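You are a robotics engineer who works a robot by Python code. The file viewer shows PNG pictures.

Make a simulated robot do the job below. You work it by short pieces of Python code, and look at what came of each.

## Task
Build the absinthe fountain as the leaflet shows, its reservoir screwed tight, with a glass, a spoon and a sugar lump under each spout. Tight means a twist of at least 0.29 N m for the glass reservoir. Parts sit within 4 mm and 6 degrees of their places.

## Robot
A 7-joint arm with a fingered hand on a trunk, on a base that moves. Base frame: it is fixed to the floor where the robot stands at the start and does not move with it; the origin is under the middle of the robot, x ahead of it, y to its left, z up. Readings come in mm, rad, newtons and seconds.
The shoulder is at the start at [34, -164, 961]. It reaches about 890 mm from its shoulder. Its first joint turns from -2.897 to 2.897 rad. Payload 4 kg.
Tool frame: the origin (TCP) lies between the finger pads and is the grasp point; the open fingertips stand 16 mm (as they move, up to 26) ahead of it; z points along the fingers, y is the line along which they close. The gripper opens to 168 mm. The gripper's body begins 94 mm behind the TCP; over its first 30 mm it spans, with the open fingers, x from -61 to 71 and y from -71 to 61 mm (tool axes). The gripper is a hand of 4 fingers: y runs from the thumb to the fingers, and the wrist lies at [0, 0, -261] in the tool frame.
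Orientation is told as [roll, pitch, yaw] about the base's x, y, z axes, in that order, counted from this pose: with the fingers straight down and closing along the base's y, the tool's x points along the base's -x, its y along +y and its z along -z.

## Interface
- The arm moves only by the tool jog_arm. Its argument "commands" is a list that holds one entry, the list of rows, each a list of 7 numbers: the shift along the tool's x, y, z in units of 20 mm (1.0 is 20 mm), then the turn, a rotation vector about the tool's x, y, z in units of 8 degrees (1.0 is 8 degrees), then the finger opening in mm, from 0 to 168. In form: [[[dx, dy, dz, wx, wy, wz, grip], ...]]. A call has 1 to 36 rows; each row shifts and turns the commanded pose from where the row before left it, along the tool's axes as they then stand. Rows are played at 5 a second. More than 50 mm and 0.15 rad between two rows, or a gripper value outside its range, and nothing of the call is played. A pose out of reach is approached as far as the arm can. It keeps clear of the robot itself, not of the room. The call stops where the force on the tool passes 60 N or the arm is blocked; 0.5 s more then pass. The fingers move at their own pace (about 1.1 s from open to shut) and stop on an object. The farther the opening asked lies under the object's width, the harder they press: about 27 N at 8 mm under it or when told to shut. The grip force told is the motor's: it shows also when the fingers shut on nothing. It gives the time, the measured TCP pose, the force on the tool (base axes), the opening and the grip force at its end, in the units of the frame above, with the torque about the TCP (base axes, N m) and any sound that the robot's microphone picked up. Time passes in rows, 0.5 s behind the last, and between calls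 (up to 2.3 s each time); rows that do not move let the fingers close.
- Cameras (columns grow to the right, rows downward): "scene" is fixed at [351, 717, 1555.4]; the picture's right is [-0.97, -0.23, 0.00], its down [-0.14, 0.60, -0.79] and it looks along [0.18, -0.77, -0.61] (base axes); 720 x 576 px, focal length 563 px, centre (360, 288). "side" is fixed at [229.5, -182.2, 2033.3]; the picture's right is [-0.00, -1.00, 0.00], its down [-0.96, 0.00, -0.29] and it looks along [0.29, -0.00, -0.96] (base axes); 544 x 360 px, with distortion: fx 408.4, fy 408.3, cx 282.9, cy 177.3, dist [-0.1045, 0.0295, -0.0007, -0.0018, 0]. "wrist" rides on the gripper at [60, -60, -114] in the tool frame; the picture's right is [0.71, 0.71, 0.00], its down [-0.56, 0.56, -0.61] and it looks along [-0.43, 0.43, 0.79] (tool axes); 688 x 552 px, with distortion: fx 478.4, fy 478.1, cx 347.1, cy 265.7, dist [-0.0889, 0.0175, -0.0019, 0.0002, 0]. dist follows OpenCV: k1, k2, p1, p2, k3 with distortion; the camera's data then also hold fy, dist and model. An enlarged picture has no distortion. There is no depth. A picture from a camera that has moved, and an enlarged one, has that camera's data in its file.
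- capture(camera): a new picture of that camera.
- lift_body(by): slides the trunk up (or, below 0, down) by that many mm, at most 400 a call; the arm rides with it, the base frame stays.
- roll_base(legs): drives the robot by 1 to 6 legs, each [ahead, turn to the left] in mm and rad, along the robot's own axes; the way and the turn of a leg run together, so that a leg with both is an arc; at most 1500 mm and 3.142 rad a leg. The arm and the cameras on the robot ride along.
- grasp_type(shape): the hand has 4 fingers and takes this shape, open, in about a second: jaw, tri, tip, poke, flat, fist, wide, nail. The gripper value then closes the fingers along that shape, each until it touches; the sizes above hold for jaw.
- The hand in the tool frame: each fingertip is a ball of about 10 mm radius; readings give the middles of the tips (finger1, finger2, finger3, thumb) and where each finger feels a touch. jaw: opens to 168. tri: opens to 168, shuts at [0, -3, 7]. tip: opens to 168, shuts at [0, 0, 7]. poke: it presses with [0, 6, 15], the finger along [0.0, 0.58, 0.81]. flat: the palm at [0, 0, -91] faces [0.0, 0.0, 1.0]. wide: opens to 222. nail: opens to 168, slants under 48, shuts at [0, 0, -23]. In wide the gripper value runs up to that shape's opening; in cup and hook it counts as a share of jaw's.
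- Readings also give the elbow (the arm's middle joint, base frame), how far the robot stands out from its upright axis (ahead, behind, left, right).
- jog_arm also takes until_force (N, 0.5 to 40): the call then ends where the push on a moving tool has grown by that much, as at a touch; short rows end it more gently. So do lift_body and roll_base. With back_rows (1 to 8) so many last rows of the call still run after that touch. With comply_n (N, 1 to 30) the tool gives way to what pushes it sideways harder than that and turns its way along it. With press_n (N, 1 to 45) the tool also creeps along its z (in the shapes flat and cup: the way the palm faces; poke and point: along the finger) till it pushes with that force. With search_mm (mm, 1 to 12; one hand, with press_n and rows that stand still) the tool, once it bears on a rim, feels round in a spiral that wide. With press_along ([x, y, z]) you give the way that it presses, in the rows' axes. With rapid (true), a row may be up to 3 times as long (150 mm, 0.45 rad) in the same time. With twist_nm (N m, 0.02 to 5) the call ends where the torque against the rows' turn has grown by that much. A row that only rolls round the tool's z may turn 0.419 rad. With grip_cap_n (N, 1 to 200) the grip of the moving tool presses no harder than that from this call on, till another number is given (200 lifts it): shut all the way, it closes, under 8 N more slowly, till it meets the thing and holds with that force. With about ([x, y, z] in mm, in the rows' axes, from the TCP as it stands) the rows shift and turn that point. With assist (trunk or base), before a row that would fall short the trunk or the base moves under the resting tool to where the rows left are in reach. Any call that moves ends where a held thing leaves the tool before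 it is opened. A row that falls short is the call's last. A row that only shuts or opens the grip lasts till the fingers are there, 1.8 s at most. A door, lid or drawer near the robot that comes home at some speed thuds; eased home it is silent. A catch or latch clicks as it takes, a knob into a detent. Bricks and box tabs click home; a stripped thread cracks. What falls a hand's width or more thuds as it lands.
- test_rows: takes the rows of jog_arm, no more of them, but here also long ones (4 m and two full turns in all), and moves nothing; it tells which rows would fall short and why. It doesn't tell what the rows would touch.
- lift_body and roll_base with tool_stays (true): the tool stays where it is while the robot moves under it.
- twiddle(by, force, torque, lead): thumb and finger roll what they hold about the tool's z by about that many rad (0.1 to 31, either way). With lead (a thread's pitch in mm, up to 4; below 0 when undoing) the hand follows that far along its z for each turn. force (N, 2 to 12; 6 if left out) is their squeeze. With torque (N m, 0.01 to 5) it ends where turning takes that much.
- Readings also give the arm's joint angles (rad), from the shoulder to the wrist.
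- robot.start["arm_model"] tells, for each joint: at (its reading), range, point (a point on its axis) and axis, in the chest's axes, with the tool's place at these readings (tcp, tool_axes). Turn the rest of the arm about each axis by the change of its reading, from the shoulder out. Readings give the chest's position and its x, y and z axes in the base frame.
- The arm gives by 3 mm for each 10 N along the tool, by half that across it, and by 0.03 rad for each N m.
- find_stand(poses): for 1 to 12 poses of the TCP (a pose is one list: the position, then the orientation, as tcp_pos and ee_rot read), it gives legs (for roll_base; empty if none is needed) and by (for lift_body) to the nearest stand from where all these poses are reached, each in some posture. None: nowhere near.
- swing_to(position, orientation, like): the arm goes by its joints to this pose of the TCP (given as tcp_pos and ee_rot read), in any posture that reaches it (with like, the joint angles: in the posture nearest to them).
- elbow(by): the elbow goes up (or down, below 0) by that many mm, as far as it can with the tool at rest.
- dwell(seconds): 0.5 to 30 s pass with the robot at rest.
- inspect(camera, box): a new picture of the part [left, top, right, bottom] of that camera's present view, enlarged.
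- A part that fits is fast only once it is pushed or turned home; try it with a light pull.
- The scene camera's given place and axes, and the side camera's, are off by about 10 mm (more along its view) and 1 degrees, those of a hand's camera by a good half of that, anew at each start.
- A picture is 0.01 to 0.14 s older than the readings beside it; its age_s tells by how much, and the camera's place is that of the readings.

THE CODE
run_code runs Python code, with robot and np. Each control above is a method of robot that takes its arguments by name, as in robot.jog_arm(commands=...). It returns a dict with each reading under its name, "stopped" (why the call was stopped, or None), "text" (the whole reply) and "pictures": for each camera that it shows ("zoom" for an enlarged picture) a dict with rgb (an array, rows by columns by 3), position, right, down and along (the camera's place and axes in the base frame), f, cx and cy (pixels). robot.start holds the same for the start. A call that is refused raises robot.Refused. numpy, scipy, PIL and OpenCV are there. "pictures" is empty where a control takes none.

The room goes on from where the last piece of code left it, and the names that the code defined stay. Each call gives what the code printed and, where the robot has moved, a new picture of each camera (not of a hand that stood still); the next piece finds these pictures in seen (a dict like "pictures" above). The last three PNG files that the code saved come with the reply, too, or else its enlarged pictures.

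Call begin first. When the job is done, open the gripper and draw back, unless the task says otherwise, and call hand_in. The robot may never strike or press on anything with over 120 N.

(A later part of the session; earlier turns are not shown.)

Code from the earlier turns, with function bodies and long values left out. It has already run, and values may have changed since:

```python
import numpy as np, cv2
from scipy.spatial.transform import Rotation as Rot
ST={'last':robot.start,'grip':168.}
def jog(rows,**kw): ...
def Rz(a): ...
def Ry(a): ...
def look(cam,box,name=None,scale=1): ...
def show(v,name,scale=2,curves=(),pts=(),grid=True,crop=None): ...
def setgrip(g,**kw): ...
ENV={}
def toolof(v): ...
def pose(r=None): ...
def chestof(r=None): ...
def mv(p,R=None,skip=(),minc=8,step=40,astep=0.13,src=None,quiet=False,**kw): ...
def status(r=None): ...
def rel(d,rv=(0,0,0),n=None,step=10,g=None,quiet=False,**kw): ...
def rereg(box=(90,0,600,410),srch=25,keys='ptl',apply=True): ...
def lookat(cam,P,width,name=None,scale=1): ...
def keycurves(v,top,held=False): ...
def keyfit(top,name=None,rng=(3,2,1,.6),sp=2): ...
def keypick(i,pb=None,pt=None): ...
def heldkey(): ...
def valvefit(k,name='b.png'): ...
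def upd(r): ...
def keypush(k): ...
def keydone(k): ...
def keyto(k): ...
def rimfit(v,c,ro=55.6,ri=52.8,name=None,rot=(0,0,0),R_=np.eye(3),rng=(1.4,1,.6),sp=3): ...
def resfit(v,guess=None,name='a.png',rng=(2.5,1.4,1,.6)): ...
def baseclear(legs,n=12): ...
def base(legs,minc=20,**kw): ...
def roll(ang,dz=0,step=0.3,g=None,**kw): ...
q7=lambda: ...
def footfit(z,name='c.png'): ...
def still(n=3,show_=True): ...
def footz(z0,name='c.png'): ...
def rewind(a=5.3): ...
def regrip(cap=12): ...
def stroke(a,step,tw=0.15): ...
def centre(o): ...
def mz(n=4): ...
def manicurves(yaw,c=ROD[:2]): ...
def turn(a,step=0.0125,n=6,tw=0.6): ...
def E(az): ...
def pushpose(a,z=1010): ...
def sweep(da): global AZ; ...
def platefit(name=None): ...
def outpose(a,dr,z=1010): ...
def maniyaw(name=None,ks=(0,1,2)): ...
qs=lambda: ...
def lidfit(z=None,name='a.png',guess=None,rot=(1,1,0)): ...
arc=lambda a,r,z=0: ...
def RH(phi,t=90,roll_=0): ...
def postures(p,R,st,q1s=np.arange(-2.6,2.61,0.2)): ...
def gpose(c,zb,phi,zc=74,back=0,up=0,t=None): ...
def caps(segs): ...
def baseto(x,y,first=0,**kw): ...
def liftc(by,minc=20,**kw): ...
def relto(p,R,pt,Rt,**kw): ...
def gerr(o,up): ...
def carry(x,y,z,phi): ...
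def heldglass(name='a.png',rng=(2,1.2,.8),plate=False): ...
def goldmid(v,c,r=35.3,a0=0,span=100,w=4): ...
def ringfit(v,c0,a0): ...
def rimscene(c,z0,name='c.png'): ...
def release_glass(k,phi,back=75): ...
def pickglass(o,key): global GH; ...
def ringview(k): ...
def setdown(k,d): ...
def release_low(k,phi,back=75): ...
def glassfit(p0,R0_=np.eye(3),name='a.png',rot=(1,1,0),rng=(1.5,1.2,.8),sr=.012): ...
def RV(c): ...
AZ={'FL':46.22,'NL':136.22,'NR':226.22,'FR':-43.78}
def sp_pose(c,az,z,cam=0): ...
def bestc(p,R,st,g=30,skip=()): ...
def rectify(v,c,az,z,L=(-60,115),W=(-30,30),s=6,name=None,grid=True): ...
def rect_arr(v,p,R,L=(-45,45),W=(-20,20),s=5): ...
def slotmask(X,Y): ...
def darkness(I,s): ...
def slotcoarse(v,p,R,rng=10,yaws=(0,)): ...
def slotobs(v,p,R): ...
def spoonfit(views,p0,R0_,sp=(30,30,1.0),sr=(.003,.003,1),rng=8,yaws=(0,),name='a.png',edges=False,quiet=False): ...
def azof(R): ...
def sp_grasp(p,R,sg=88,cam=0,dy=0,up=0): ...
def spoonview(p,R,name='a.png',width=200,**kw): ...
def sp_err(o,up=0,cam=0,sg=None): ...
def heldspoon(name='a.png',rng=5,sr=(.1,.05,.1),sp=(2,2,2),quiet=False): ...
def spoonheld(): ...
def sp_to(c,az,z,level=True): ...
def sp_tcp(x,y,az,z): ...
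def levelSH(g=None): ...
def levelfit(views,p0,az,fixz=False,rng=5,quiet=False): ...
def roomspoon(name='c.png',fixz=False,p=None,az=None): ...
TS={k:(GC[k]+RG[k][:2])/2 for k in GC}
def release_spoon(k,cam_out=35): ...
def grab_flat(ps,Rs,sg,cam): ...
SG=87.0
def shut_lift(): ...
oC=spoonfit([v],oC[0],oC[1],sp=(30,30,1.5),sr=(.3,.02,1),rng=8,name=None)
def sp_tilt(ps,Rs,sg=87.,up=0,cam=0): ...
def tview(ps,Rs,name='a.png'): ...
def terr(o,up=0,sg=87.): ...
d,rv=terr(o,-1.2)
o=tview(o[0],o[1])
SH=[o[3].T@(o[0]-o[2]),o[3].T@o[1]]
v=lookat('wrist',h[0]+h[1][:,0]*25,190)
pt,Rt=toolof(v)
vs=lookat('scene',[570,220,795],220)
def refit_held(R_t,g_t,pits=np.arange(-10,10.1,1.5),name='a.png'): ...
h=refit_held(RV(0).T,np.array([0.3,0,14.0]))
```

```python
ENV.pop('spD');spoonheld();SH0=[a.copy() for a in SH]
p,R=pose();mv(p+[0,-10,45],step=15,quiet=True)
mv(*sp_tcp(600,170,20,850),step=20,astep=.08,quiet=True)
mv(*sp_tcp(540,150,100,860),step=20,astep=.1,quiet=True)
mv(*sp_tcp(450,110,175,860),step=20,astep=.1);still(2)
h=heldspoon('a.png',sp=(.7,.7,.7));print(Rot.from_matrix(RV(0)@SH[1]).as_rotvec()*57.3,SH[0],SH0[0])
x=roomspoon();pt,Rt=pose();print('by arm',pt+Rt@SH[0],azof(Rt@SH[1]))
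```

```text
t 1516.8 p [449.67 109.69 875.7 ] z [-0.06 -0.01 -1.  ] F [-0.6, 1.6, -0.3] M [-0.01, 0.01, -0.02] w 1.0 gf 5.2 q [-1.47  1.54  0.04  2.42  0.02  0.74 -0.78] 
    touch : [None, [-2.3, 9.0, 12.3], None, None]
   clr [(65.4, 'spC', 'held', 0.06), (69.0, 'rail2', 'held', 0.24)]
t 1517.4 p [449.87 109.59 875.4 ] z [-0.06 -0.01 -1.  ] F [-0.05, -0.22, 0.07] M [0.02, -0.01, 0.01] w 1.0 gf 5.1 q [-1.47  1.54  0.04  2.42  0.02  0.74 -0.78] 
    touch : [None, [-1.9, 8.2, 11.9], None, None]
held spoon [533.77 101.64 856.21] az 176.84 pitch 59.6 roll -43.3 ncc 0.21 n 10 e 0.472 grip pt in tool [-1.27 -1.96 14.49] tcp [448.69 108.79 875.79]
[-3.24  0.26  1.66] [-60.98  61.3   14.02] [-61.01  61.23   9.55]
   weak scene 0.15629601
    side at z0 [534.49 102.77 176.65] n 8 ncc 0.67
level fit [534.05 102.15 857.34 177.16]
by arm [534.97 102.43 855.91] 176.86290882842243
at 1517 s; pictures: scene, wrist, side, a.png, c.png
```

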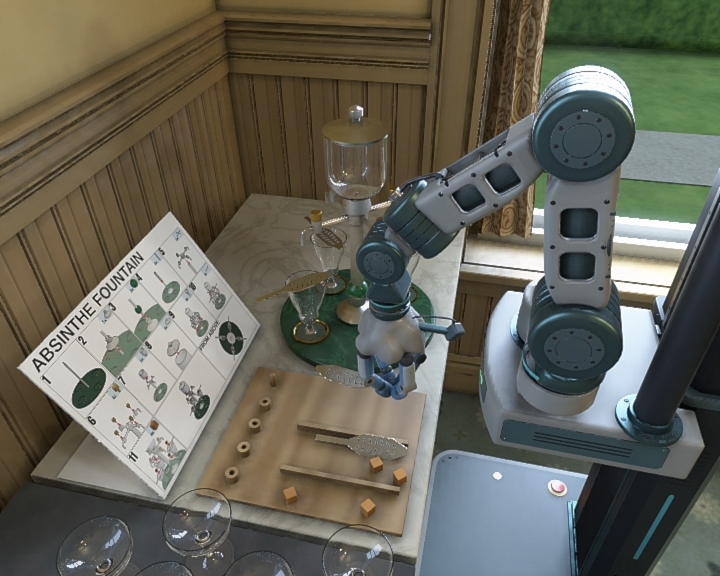

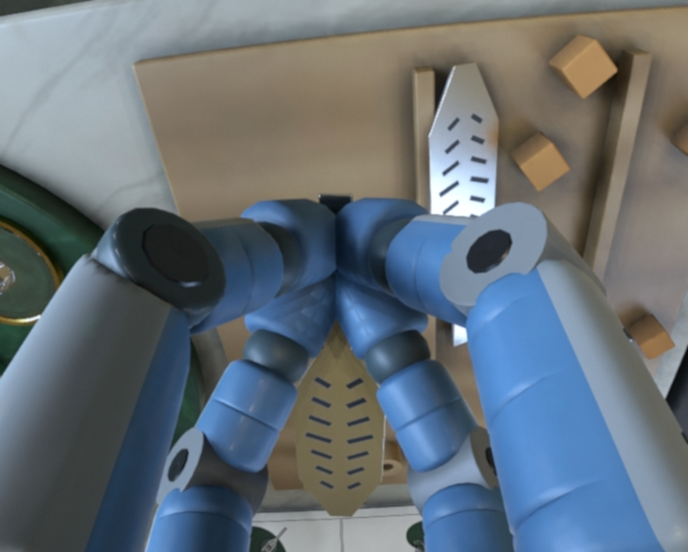

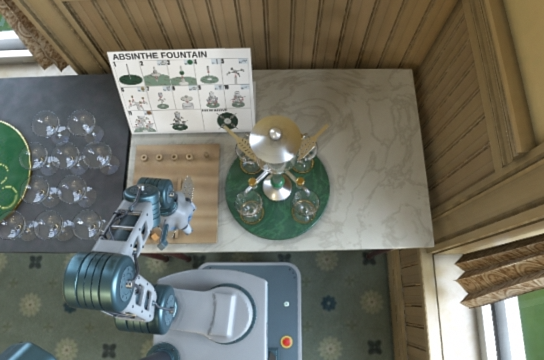

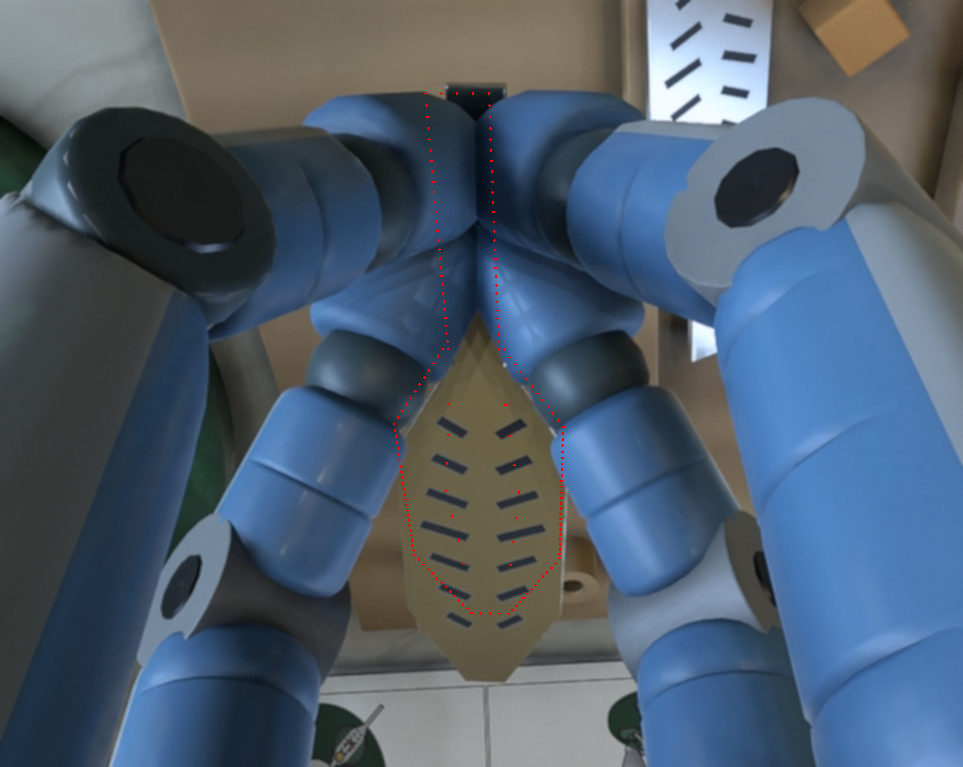

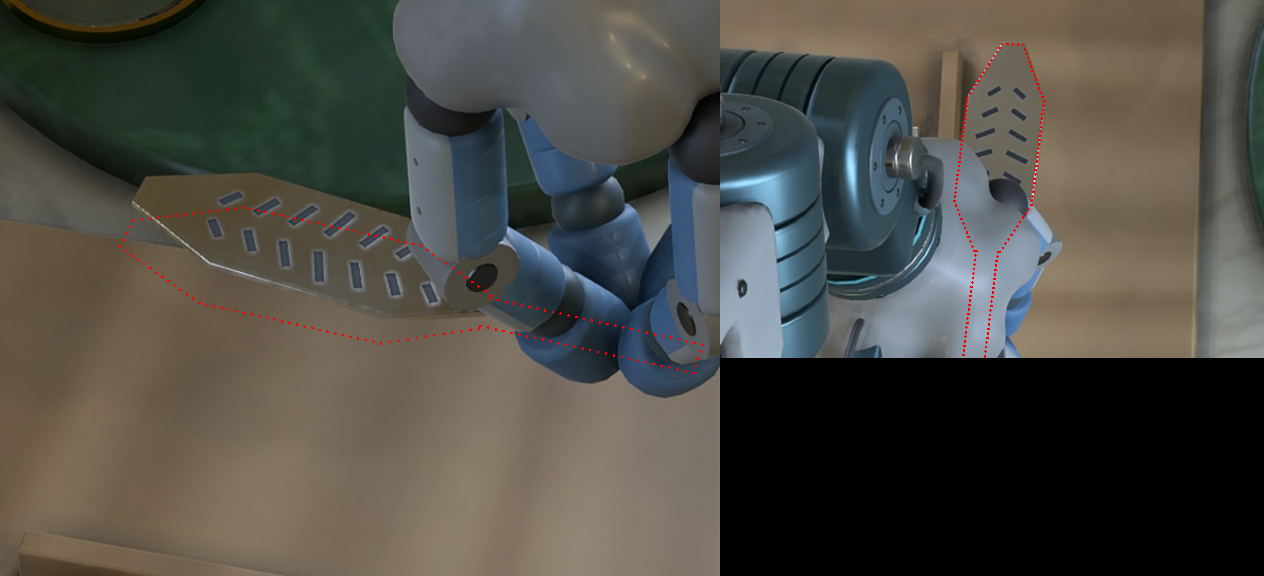

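```python
h=refit_held(RV(0).T,np.array([0.3,0,15.0]),pits=np.arange(2,16,1.0),name='b.png')
print(Rot.from_matrix(RV(0)@SH[1]).as_rotvec()*57.3)
spoonheld()
pt,Rt=pose();print(pt,Rt[:,2])
# straight down first, the handle end is the lowest point
zlow=min((pt+Rt@(SH[0]+SH[1]@np.array([x,0,-2.])))[2] for x in(-52,105));print('lowest',zlow)
mv(pt+[0,-12,-(zlow-772.5-12)],step=18,minc=0,quiet=True);status()
```

```text
ncc 0.9082542 pitch deg 8.0
held spoon [533.8  101.79 867.04] az 175.40 pitch -82.4 roll -31.6 ncc 0.91 n 14 e 0.036 grip pt in tool [ 0.25 -0.14 15.97] tcp [448.69 108.79 875.79]
[-2.67  8.43  0.29]
[449.87 109.59 875.4 ] [-0.06 -0.01 -1.  ]
lowest 855.9924551680101
t 1518.8 p [449.96  98.29 804.7 ] z [-0.06 -0.01 -1.  ] F [-0.5, -0.1, -0.3] M [-0.02, 0.04, -0.02] w 1.0 gf 4.9 q [-1.3   1.41  0.17  2.55  0.02  0.48 -0.81] 
    touch : [None, [-2.3, 9.1, 11.6], None, None]
at 1519 s; pictures: scene, wrist, side, b.png
```

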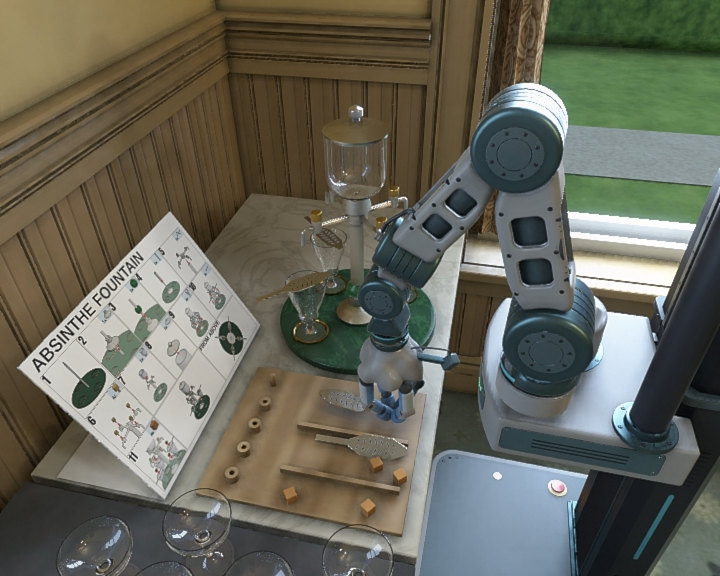

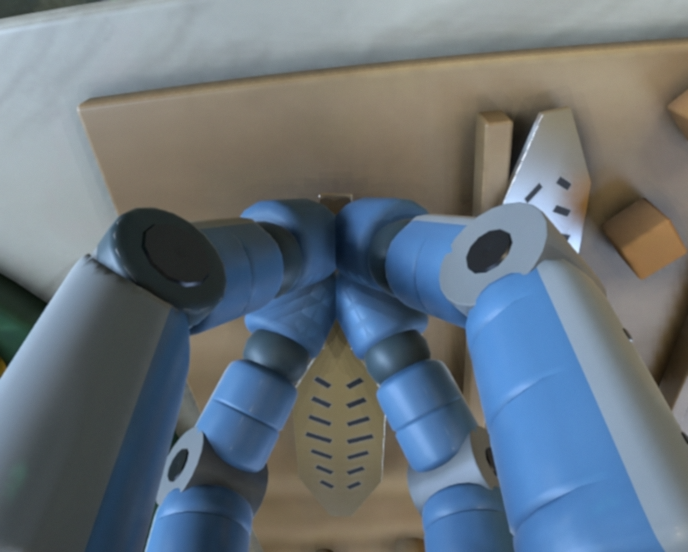

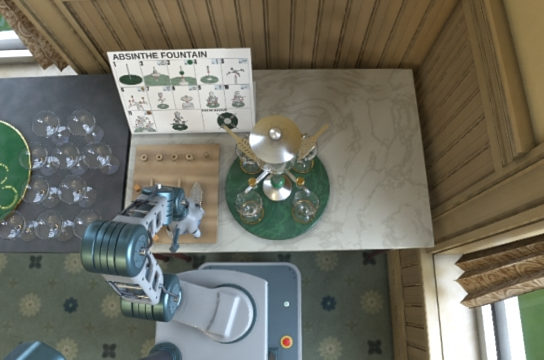

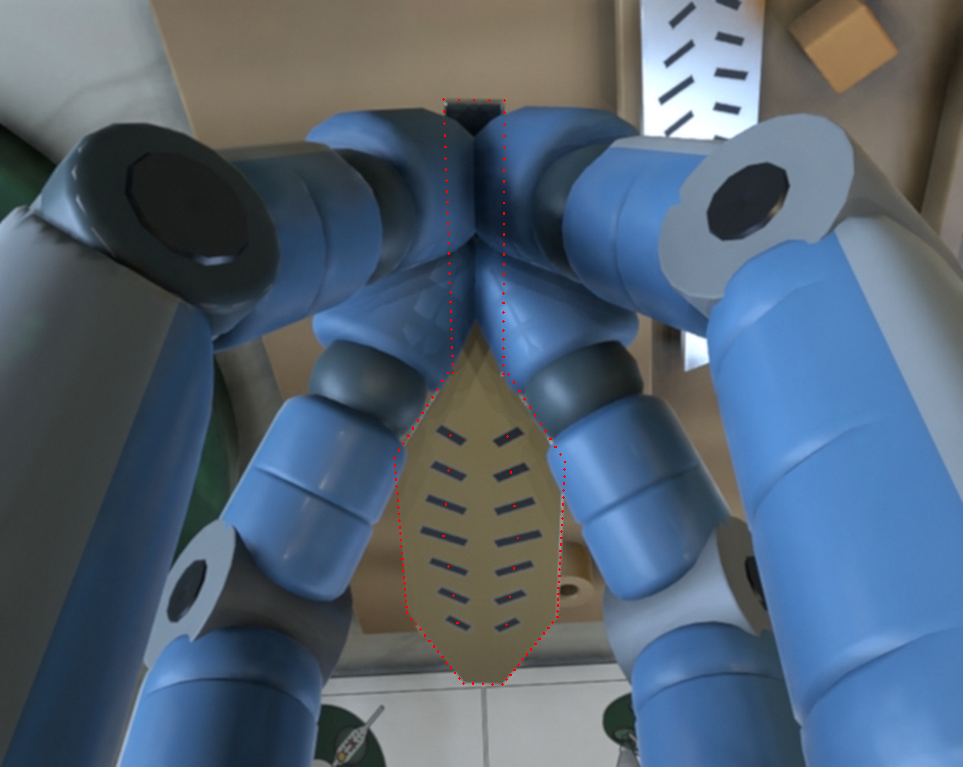

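```python
mv(*sp_tcp(485,88,180,786),step=12,minc=0,quiet=True)
rel([0,0,-16],step=1,until_force=1.5,quiet=True);still(2)
jog([[0,0,0,0,0,0,g] for g in (4,8,12,16,20,24,28,34)]);ST['held']=None
rel([0,0,20],step=6,quiet=True);still(2);assert not ST['last'].get('touch')
mv([485,88,825],RV(180),quiet=True);still(2,False)
o=spoonview(np.array([571,88,773.3]),Rz(180),sp=(30,30,5),yaws=(-3,0,3))
```

```text
t 1523.4 p [485.36  87.67 790.6 ] z [-0.14 -0.05 -0.99] F [-0.9, 0.8, 1.6] M [-0.04, 0.07, -0.01] w 1.0 gf 5.0 q [-1.25  1.33  0.37  2.36  0.06  0.55 -0.88] STOP: stopped in row 13: the force on the tool changed by as much as was asked; the commanded pose now lies on the row's line, as far along as the tool got
    touch : [None, [-2.4, 9.1, 12.1], None, None]
    stopped in row 13 : the force on the tool changed by as much as was asked; the commanded pose now lies on the row's line, as far along as the tool got
t 1523.8 p [485.36  87.67 790.6 ] z [-0.14 -0.05 -0.99] F [-0.05, 0.27, 0.18] M [0.0, 0.03, -0.02] w 1.0 gf 4.8 q [-1.25  1.33  0.38  2.36  0.06  0.55 -0.88] 
    touch : [None, [-2.2, 9.1, 11.8], None, None]
t 1529.1 p [483.96  88.07 809.4 ] z [-0.14 -0.04 -0.99] F [-0.21, -0.14, 0.02] M [0.03, 0.0, 0.01] w 33.0 gf 0.1 q [-1.25  1.32  0.3   2.36  0.07  0.62 -0.89] 
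spoon [568.83  86.34 773.48] az -179.57 pitch 0.4 roll 2.4 mrad ncc 0.94 n [14] e 0.039
at 1531 s; pictures: scene, wrist, side, a.png
```

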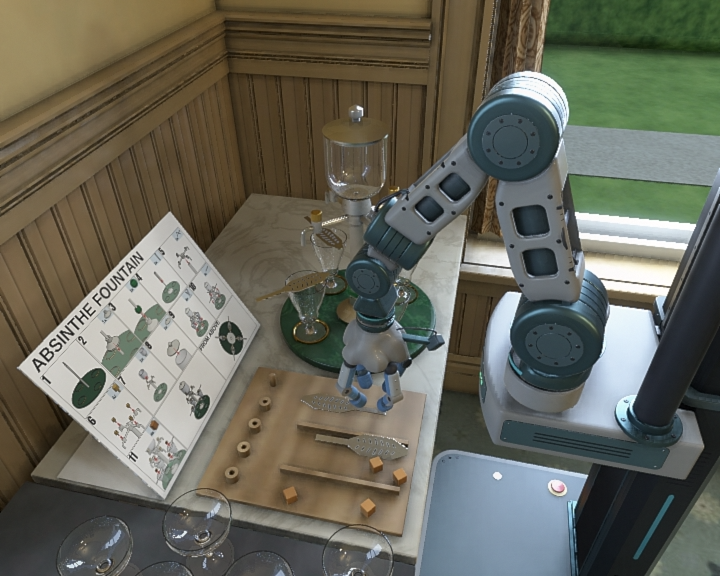

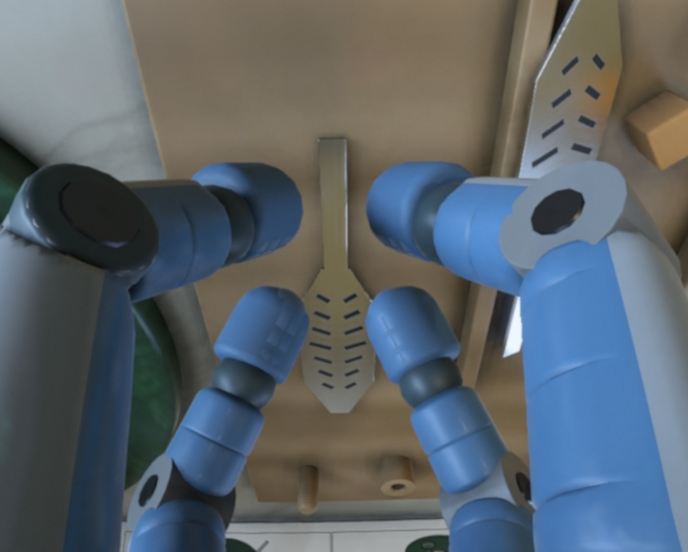

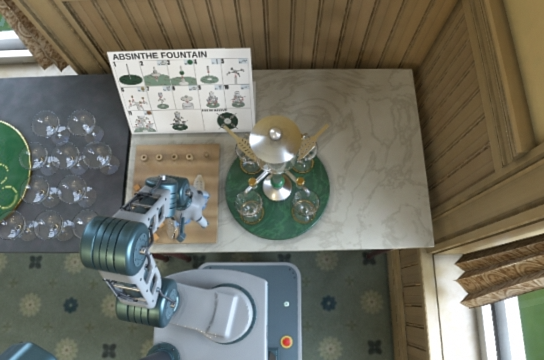

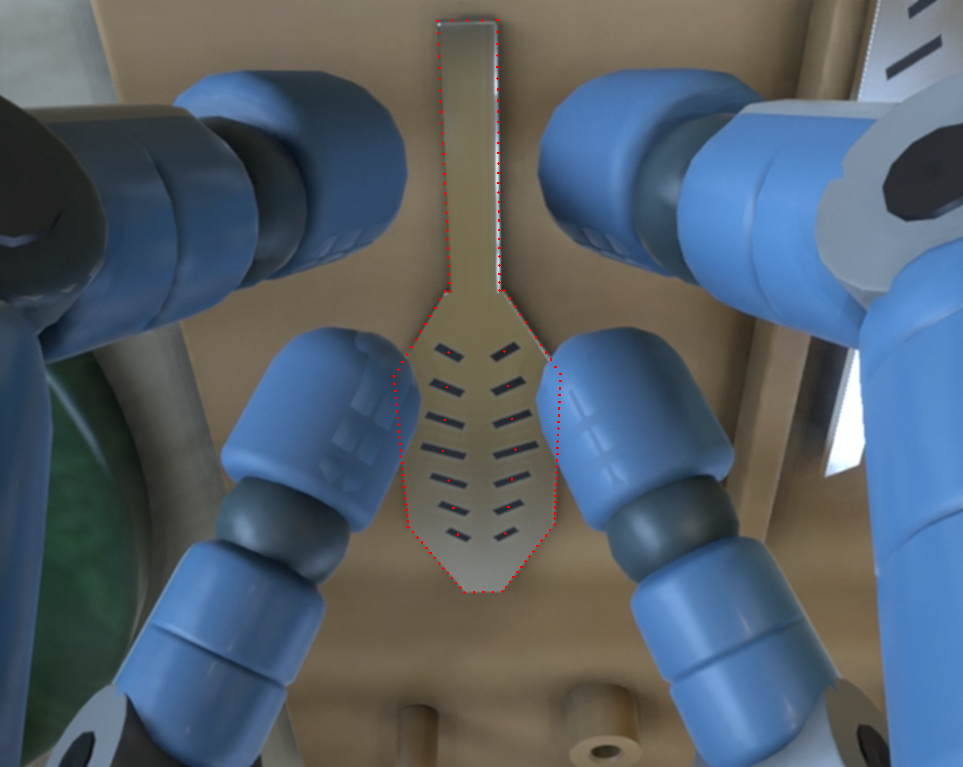

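```python
def pickflat(o):
    global SH,SG
    SG=85.5
    d,rv=sp_err(o,up=13);r=rel(d,rv,step=6,quiet=True,until_force=2.5);still(2,False)
    o=spoonview(o[0],o[1],sp=(30,30,5),name=None);d,rv=sp_err(o,up=13);print(d,rv*1000)
    rel([d[0],d[1],0],rv,n=1,quiet=True)
    rel([0,0,-10],step=0.7,until_force=2,quiet=True);still(2,False)
    o=spoonview(o[0],o[1],sp=(30,30,5),name=None);print('top in tool',o[3].T@(o[0]+o[1][:,0]*SG-o[2]))
    SH=[o[3].T@(o[0]-o[2]),o[3].T@o[1]]
    jog([[0,0,0,0,0,0,ST['grip']]]*3,press_n=3)
    jog([[0,0,0,0,0,0,0]]*10,press_n=3,grip_cap_n=5);status()
    h=heldspoon(None,sp=(1,1,1));g=SH[0]+SH[1][:,0]*SG
    rel([0,0,16],step=8,quiet=True);still(2)
    h=refit_held(RV(0).T,g,pits=np.arange(-4,6,1.),name=None)
    upd(robot.dwell(seconds=5));rel([0,-20,5],step=20,quiet=True);rel([0,20,0],step=20,quiet=True);still(2)
    h=refit_held(RV(0).T,g,pits=np.arange(-4,6,1.));print(Rot.from_matrix(RV(0)@SH[1]).as_rotvec()*57.3)
    return g
setgrip(36);g=pickflat(o)
```

```text
spoon [569.68  87.33 774.58] az -179.47 pitch 0.4 roll 4.7 mrad ncc 0.94 n [14] e 0.031
[-0.01  0.08  0.27] [ 0.07 -3.25 -0.13]
t 1535.8 p [484.56  87.17 788.1 ] z [ 0.01  0.   -1.  ] F [-0.5, 0.8, 0.4] M [-0.03, 0.02, 0.03] w 34.4 gf 0.1 q [-1.4   1.57  0.31  2.41 -0.    0.41 -0.96] STOP: stopped in row 8: the force on the tool changed by as much as was asked; the commanded pose now lies on the row's line, as far along as the tool got
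    touch : [None, None, None, [2.3, -28.7, 18.4]]
    stopped in row 8 : the force on the tool changed by as much as was asked; the commanded pose now lies on the row's line, as far along as the tool got
spoon [569.67  87.07 774.4 ] az -179.58 pitch -0.1 roll 5.6 mrad ncc 0.93 n [14] e 0.031
top in tool [-0.31 -0.39 14.61]
t 1539.5 p [484.96  86.97 789.9 ] z [ 0.01  0.   -1.  ] F [0.44, 0.53, 3.86] M [0.01, -0.06, -0.03] w 0.9 gf 5.3 q [-1.4   1.57  0.31  2.42 -0.01  0.41 -0.96] 
    touch : [[10.6, -3.8, 15.9], [-3.1, 10.8, 17.2], [-12.8, 4.6, 17.1], [4.1, -11.3, 16.0]]
held spoon [568.71  84.57 773.56] az 178.88 pitch -0.3 roll 7.3 ncc 0.92 n 14 e 0.031 grip pt in tool [ 0.16 -0.12 15.87] tcp [483.3   86.15 789.41]
t 1540.9 p [484.66  87.27 803.9 ] z [ 0.01  0.   -1.  ] F [0.02, 0.08, -0.19] M [0.01, 0.04, 0.01] w 1.1 gf 5.2 q [-1.4   1.57  0.25  2.41 -0.01  0.47 -0.96] 
    touch : [[12.2, -4.7, 16.5], [-3.9, 11.6, 16.0], [-12.4, 3.7, 15.1], [5.3, -11.1, 15.5]]
ncc 0.9153343 pitch deg -1.0
held spoon [569.    83.27 787.06] az 178.78 pitch 6.9 roll 7.7 ncc 0.96 n 14 e 0.027 grip pt in tool [ 0.03  0.01 16.03] tcp [483.42  85.03 803.68]
t 1547.8 p [483.16  85.77 808.2 ] z [ 0.  0. -1.] F [-0.33, 0.36, -0.23] M [-0.02, -0.01, 0.01] w 1.1 gf 5.1 q [-1.38  1.55  0.27  2.43 -0.    0.44 -0.96] 
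    touch : [[12.6, -3.6, 16.4], [-3.4, 10.8, 15.9], [-11.7, 3.6, 16.1], [5.1, -11.4, 16.0]]
ncc 0.9151561 pitch deg -1.0
held spoon [569.01  85.34 792.97] az 178.85 pitch 9.8 roll 7.4 ncc 0.96 n 14 e 0.031 grip pt in tool [ 0.1  -0.04 15.94] tcp [483.55  86.97 809.74]
[ 0.61 -0.86 -1.63]
at 1548 s; pictures: scene, wrist, side, a.png
```

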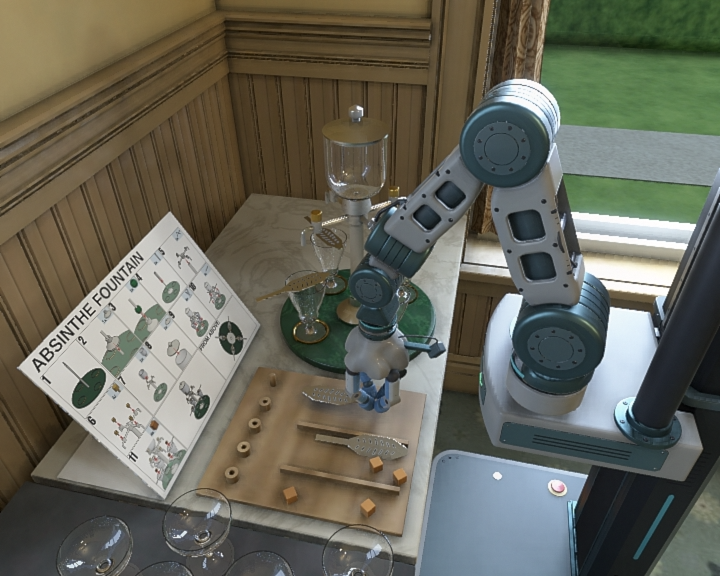

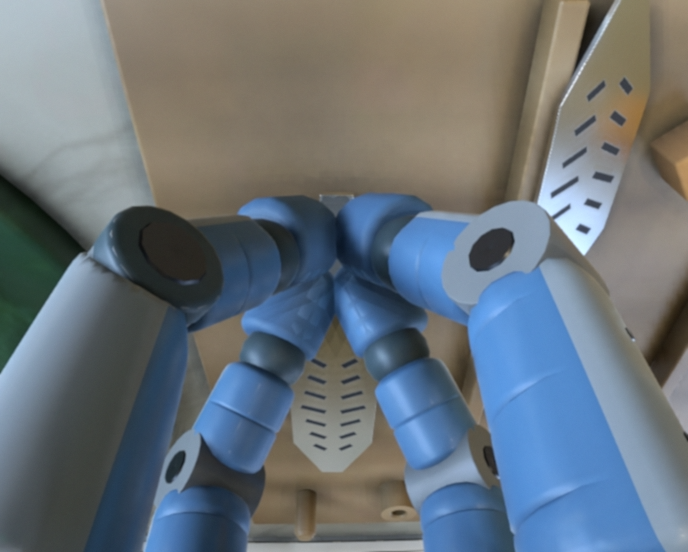

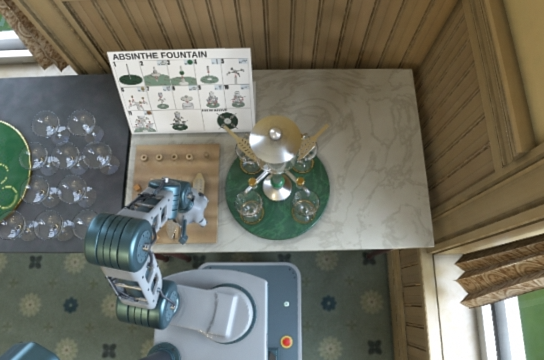

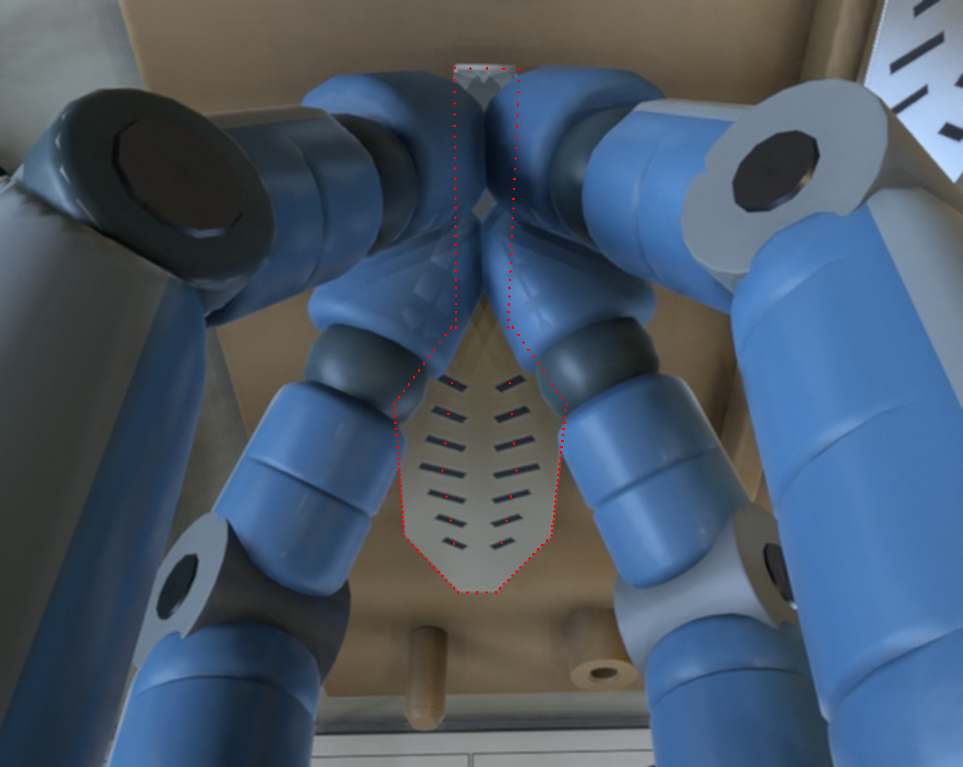

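```python
spoonheld()
mv(*sp_tcp(530,95,178,945),step=25,quiet=True)
base([[-190,0]])
mv(*sp_tcp(365,-120,182,945),step=30,astep=.1)
mv(*sp_tcp(385,-300,212,945),step=30,astep=.1)
v=rereg()
h=heldspoon('a.png',sp=(.7,.7,.7))
```

```text
baseclear ([(121.2, 'spFL', 'held'), (125.9, 'gNL', 'held'), (126.4, 'gFL', 'held')], array([ -54.61,  -35.51, 1078.  ]), np.float64(0.2072218903839644))
base [-60.5, -39.4, 0.006] None [455.0, 257.0, 267.0, 267.0]
t 1553.4 p [ 361.84 -119.06  962.4 ] z [ 0.02  0.01 -1.  ] F [-0.9, -0.8, 0.2] M [-0.03, 0.03, -0.03] w 0.8 gf 5.5 q [-0.86  1.58  0.1   2.   -0.04  1.04 -1.53] 
    touch : [[11.9, -3.9, 16.8], [-4.1, 10.7, 16.6], [-12.3, 4.2, 16.2], [5.6, -10.9, 16.5]]
   clr [(30.7, 'gNL', 'held', 0.68), (42.7, 'manifold', 'held', 0.84)]
t 1555.4 p [ 386.63 -299.57  959.6 ] z [ 0.    0.02 -1.  ] F [-0.7, 0.1, -0.9] M [-0.05, 0.01, -0.03] w 0.8 gf 5.2 q [-0.43  1.41  0.39  1.59 -0.03  1.17 -2.32] 
    touch : [[11.8, -3.9, 16.3], [-4.5, 11.0, 17.1], [-12.2, 3.9, 16.2], [4.4, -10.5, 16.5]]
   clr [(31.0, 'gNR', 'held', 1.0), (32.4, 'gNL', 'held', 0.12)]
reg [-0.26 -1.61 -0.2   0.29  0.75  1.58] {'t': (30, 31)} med 0.11
WC yaw mrad 1.0 shift at rod [-0.02  0.65  0.  ]
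held spoon [ 457.71 -254.98  943.96] az -147.73 pitch 12.9 roll 12.7 ncc 0.86 n 14 e 0.030 grip pt in tool [ 0.02  0.09 15.86] tcp [ 385.36 -300.95  960.92]
at 1555 s; pictures: scene, wrist, side, a.png
```

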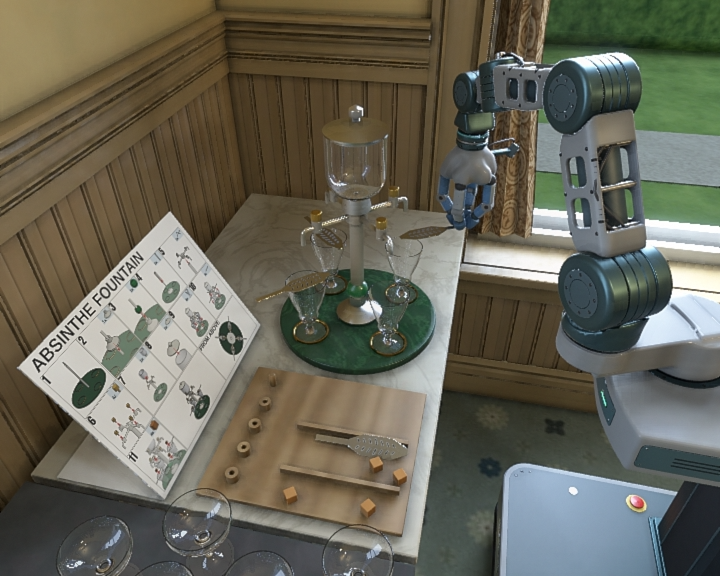

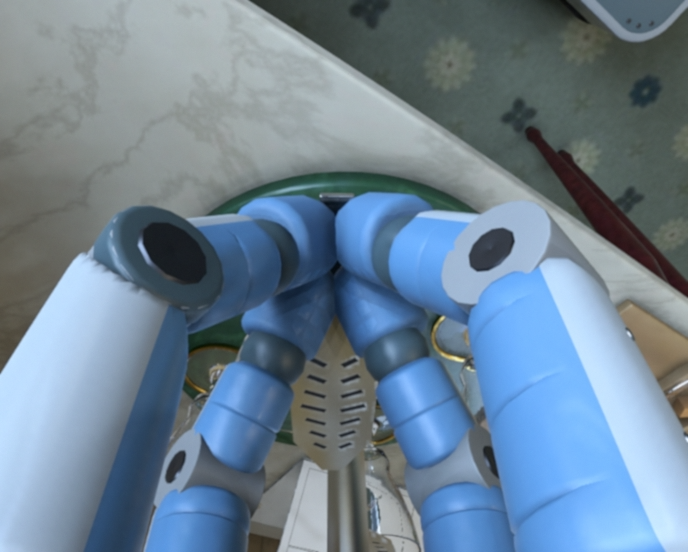

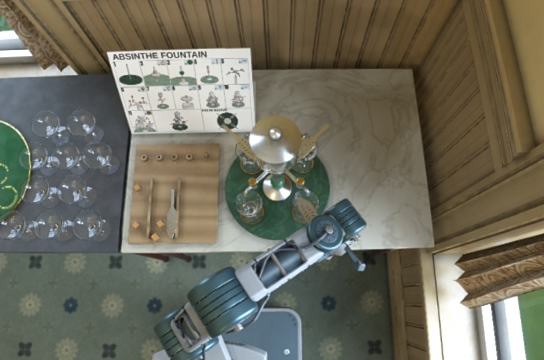

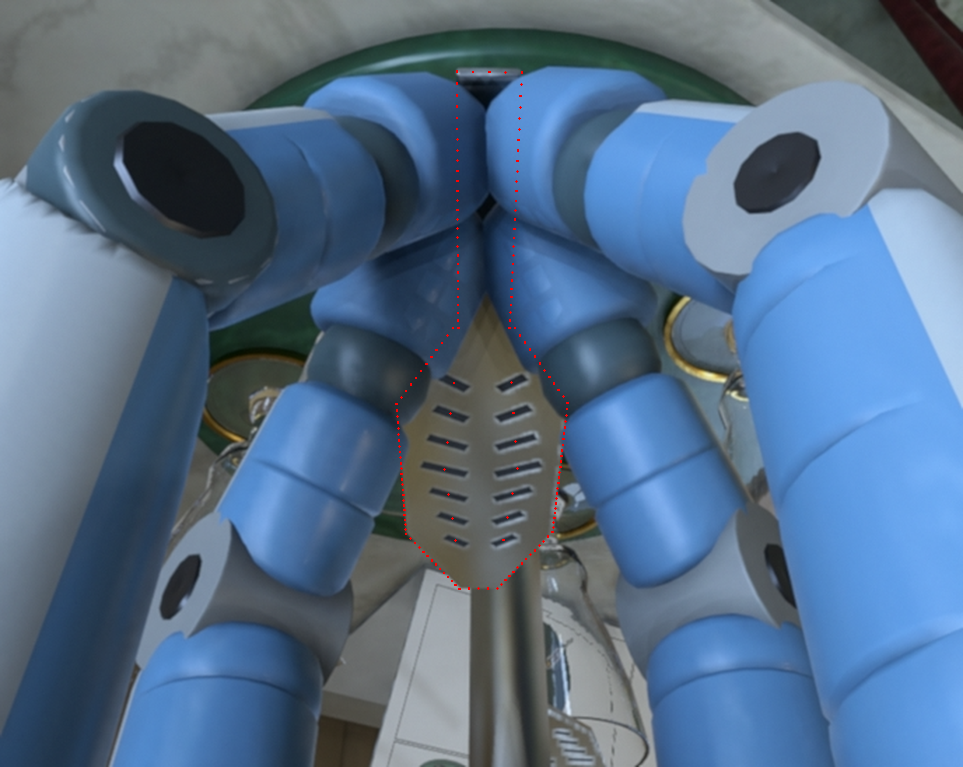

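```python
def place_spoon(k):
    mv(*sp_to(TS[k],AZ[k],930),step=15,quiet=True)
    mv(*sp_to(TS[k],AZ[k],917),step=5,skip=('g'+k,),quiet=True);still(2,False)
    x=roomspoon(None);d=np.r_[TS[k]-x[:2],912.5-x[2]];da=(AZ[k]-x[3]+180)%360-180;print(d,da)
    assert np.linalg.norm(d[:2])<5 and abs(d[2])<8
    rel(d,step=1.5,quiet=True,until_force=2);still(2,False)
    x=roomspoon(None);d=np.r_[TS[k]-x[:2],909.9-x[2]];print(d)
    assert np.linalg.norm(d)<5
    rel(d,step=1,quiet=True,until_force=2);still(3)
    x=roomspoon();print(x[:2]-TS[k]);return x
x=place_spoon('NR')
```

```text
scene at z0 [ 495.49 -249.62 -133.5 ] n 13 ncc 0.84
    side at z0 [ 495.26 -250.3  -133.39] n 13 ncc 0.87
level fit [ 495.49 -250.39  917.53 -133.5 ]
[ 1.11  0.88 -5.03] -0.2759542626865823
    scene at z0 [ 496.53 -249.4  -133.49] n 13 ncc 0.86
    side at z0 [ 496.29 -249.25 -133.54] n 12 ncc 0.86
level fit [ 496.39 -249.38  911.84 -133.4 ]
[ 0.21 -0.13 -1.94]
t 1561.4 p [ 440.03 -312.38  925.8 ] z [ 0.01  0.04 -1.  ] F [0.0, 0.4, -0.4] M [-0.03, 0.01, -0.01] w 0.8 gf 5.1 q [-0.39  1.3   0.58  1.43 -0.07  1.16 -2.46] 
    touch : [[11.8, -4.1, 16.7], [-3.6, 10.6, 17.7], [-12.4, 4.0, 15.9], [4.6, -10.7, 16.2]]
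    scene at z0 [ 496.8  -249.59 -133.47] n 13 ncc 0.83
    side at z0 [ 496.44 -250.07 -133.58] n 12 ncc 0.87
level fit [ 496.72 -250.3   910.02 -133.25]
[ 0.12 -0.79]
at 1561 s; pictures: scene, wrist, side, c.png
```

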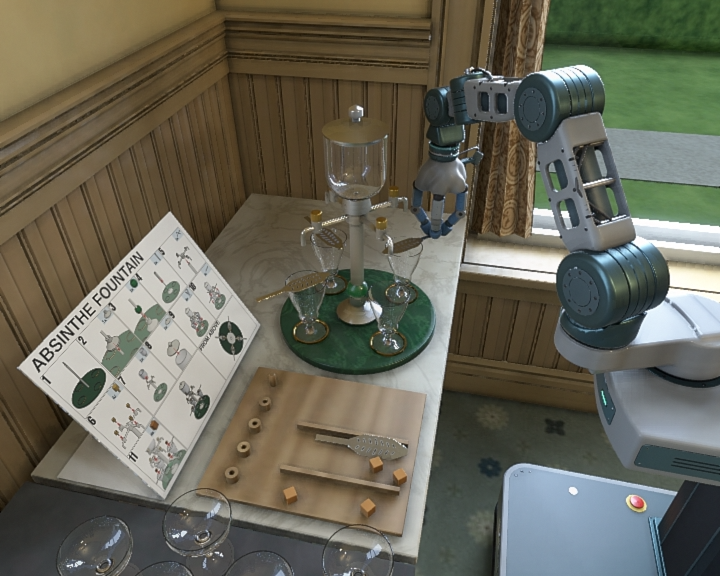

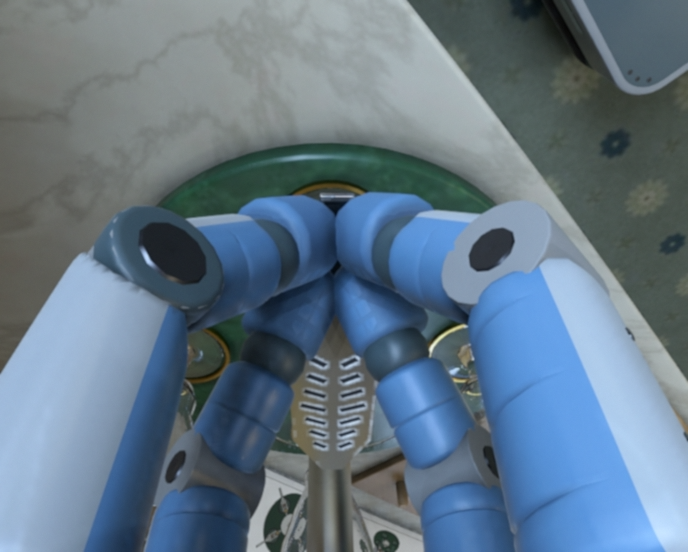

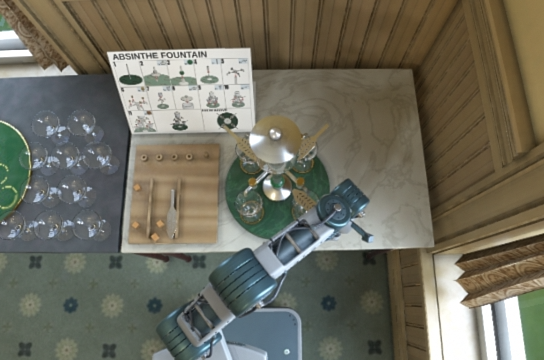

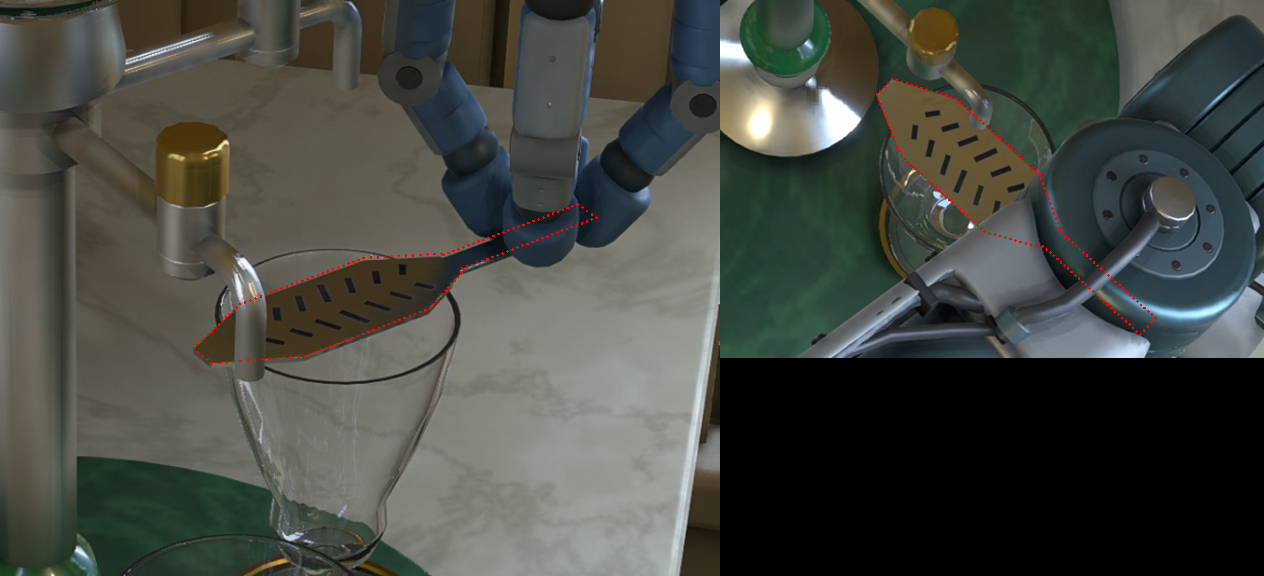

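```python
x=release_spoon('NR');print(x[:2]-TS['NR']);status()
```

```text
scene at z0 [ 496.12 -248.94 -132.93] n 13 ncc 0.79
    side at z0 [ 495.99 -249.57 -132.97] n 14 ncc 0.92
level fit [ 496.16 -249.6   909.54  227.04]
[-0.44 -0.09]
t 1567.8 p [ 426.94 -325.    956.9 ] z [ 0.01  0.04 -1.  ] F [-0.05, 0.15, 0.13] M [0.01, -0.04, 0.02] w 68.0 gf 0.0 q [-0.35  1.29  0.53  1.4  -0.09  1.24 -2.49]
at 1568 s; pictures: scene, wrist, side, c.png
```

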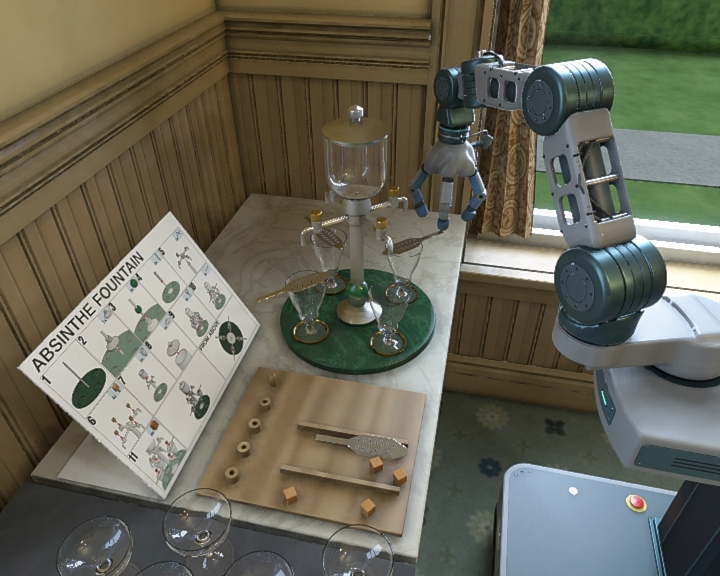

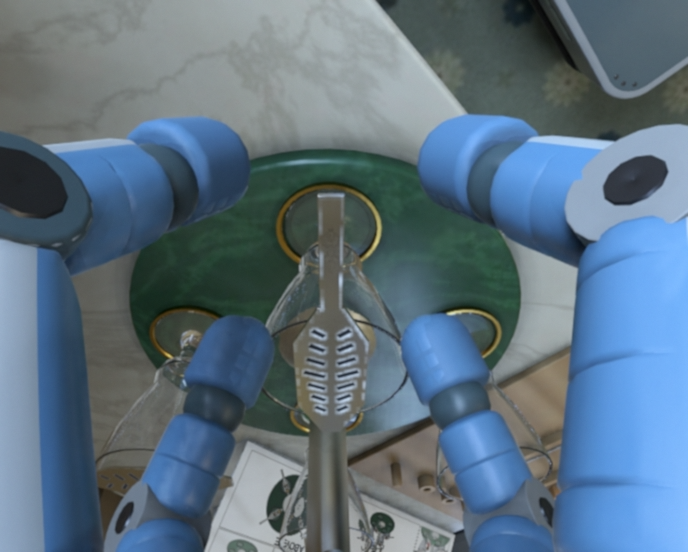

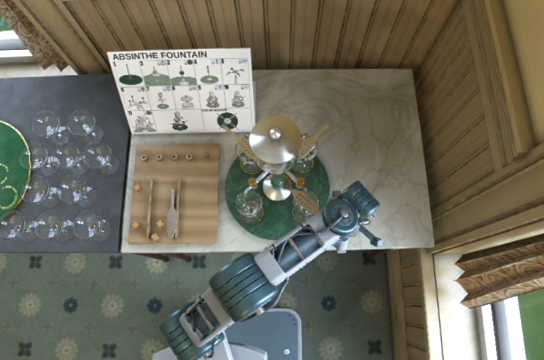

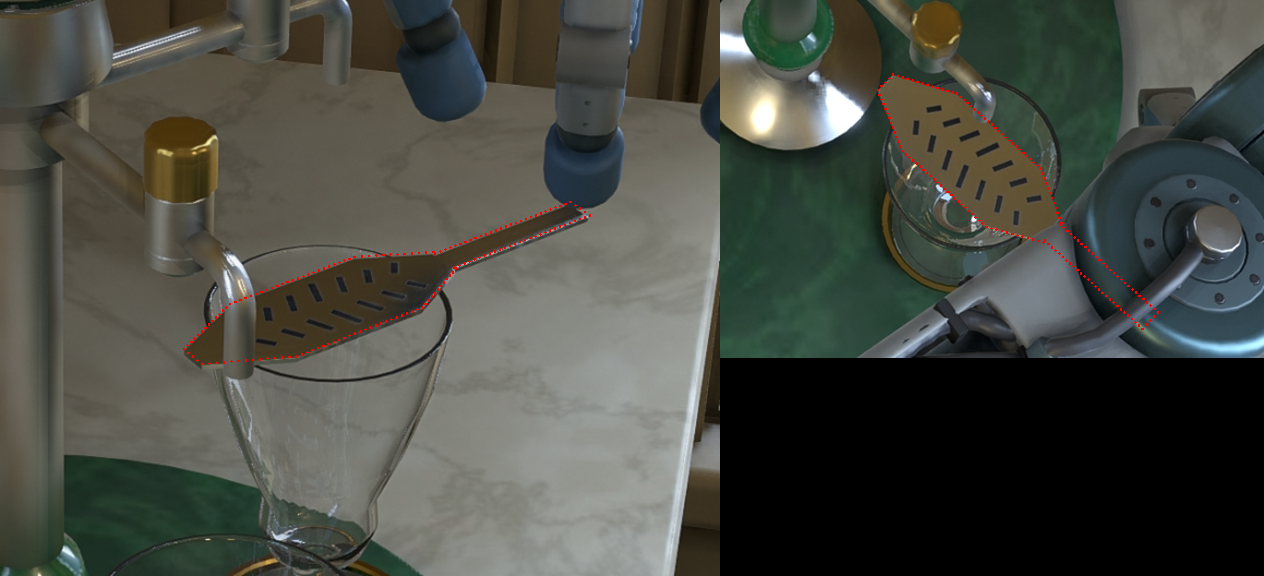

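```python
mv([380,-310,990],RV(205),quiet=True)
mv([350,-100,990],RV(150),quiet=True)
mv([400,130,960],RV(70),quiet=True)
base([[170,0]])
mv([550,170,880],RV(5));setgrip(90);still(2,False)
v=look('wrist',[120,30,570,391])
oC=spoonfit([v],oC[0],oC[1],sp=(30,30,1.5),sr=(.3,.02,1),rng=8)
pg,Rg=sp_tilt(*oC)
for q in postures(pg,Rg,chestof()):
    if q[0]<-0.7: print(q)
```

```text
baseclear ([(132.1, 'gNL', 'f2t'), (135.4, 'manifold', 'f2p'), (140.6, 'gFL', 'f2t')], array([ 112.55,  -37.26, 1078.13]), np.float64(0.3434368345023259))
base [113.0, -34.7, 0.003] None [542.0, 257.0, 274.0, 267.0]
t 1577.5 p [546.85 169.52 879.7 ] z [ 0.01  0.   -1.  ] F [0.4, 0.1, 0.8] M [-0.03, 0.02, -0.05] w 68.0 gf 0.1 q [-1.4   1.29  0.33  2.01  0.    0.8   2.4 ] 
   clr [(75.6, 'spC', 'f2t', 1.0), (78.7, 'rail2', 'f2t', 1.0)]
spoon [461.6  164.71 779.57] az 1.98 pitch -10.6 roll -360.1 mrad ncc 0.92 n [14] e 0.031
[-2.2   1.76  1.16  0.98  0.72  1.05  2.14]
[-2.    1.59  0.99  1.31  0.57  0.92  2.29]
[-1.8   1.39  0.87  1.54  0.5   0.82  2.38]
[-1.6   1.18  0.77  1.74  0.46  0.74  2.45]
[-1.4   0.94  0.69  1.9   0.43  0.68  2.54]
[-1.2   0.68  0.63  2.02  0.4   0.64  2.63]
[-1.    0.4   0.59  2.11  0.37  0.62  2.73]
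[-0.8   0.11  0.56  2.17  0.35  0.63  2.84]
at 1579 s; pictures: scene, wrist, side, a.png
```

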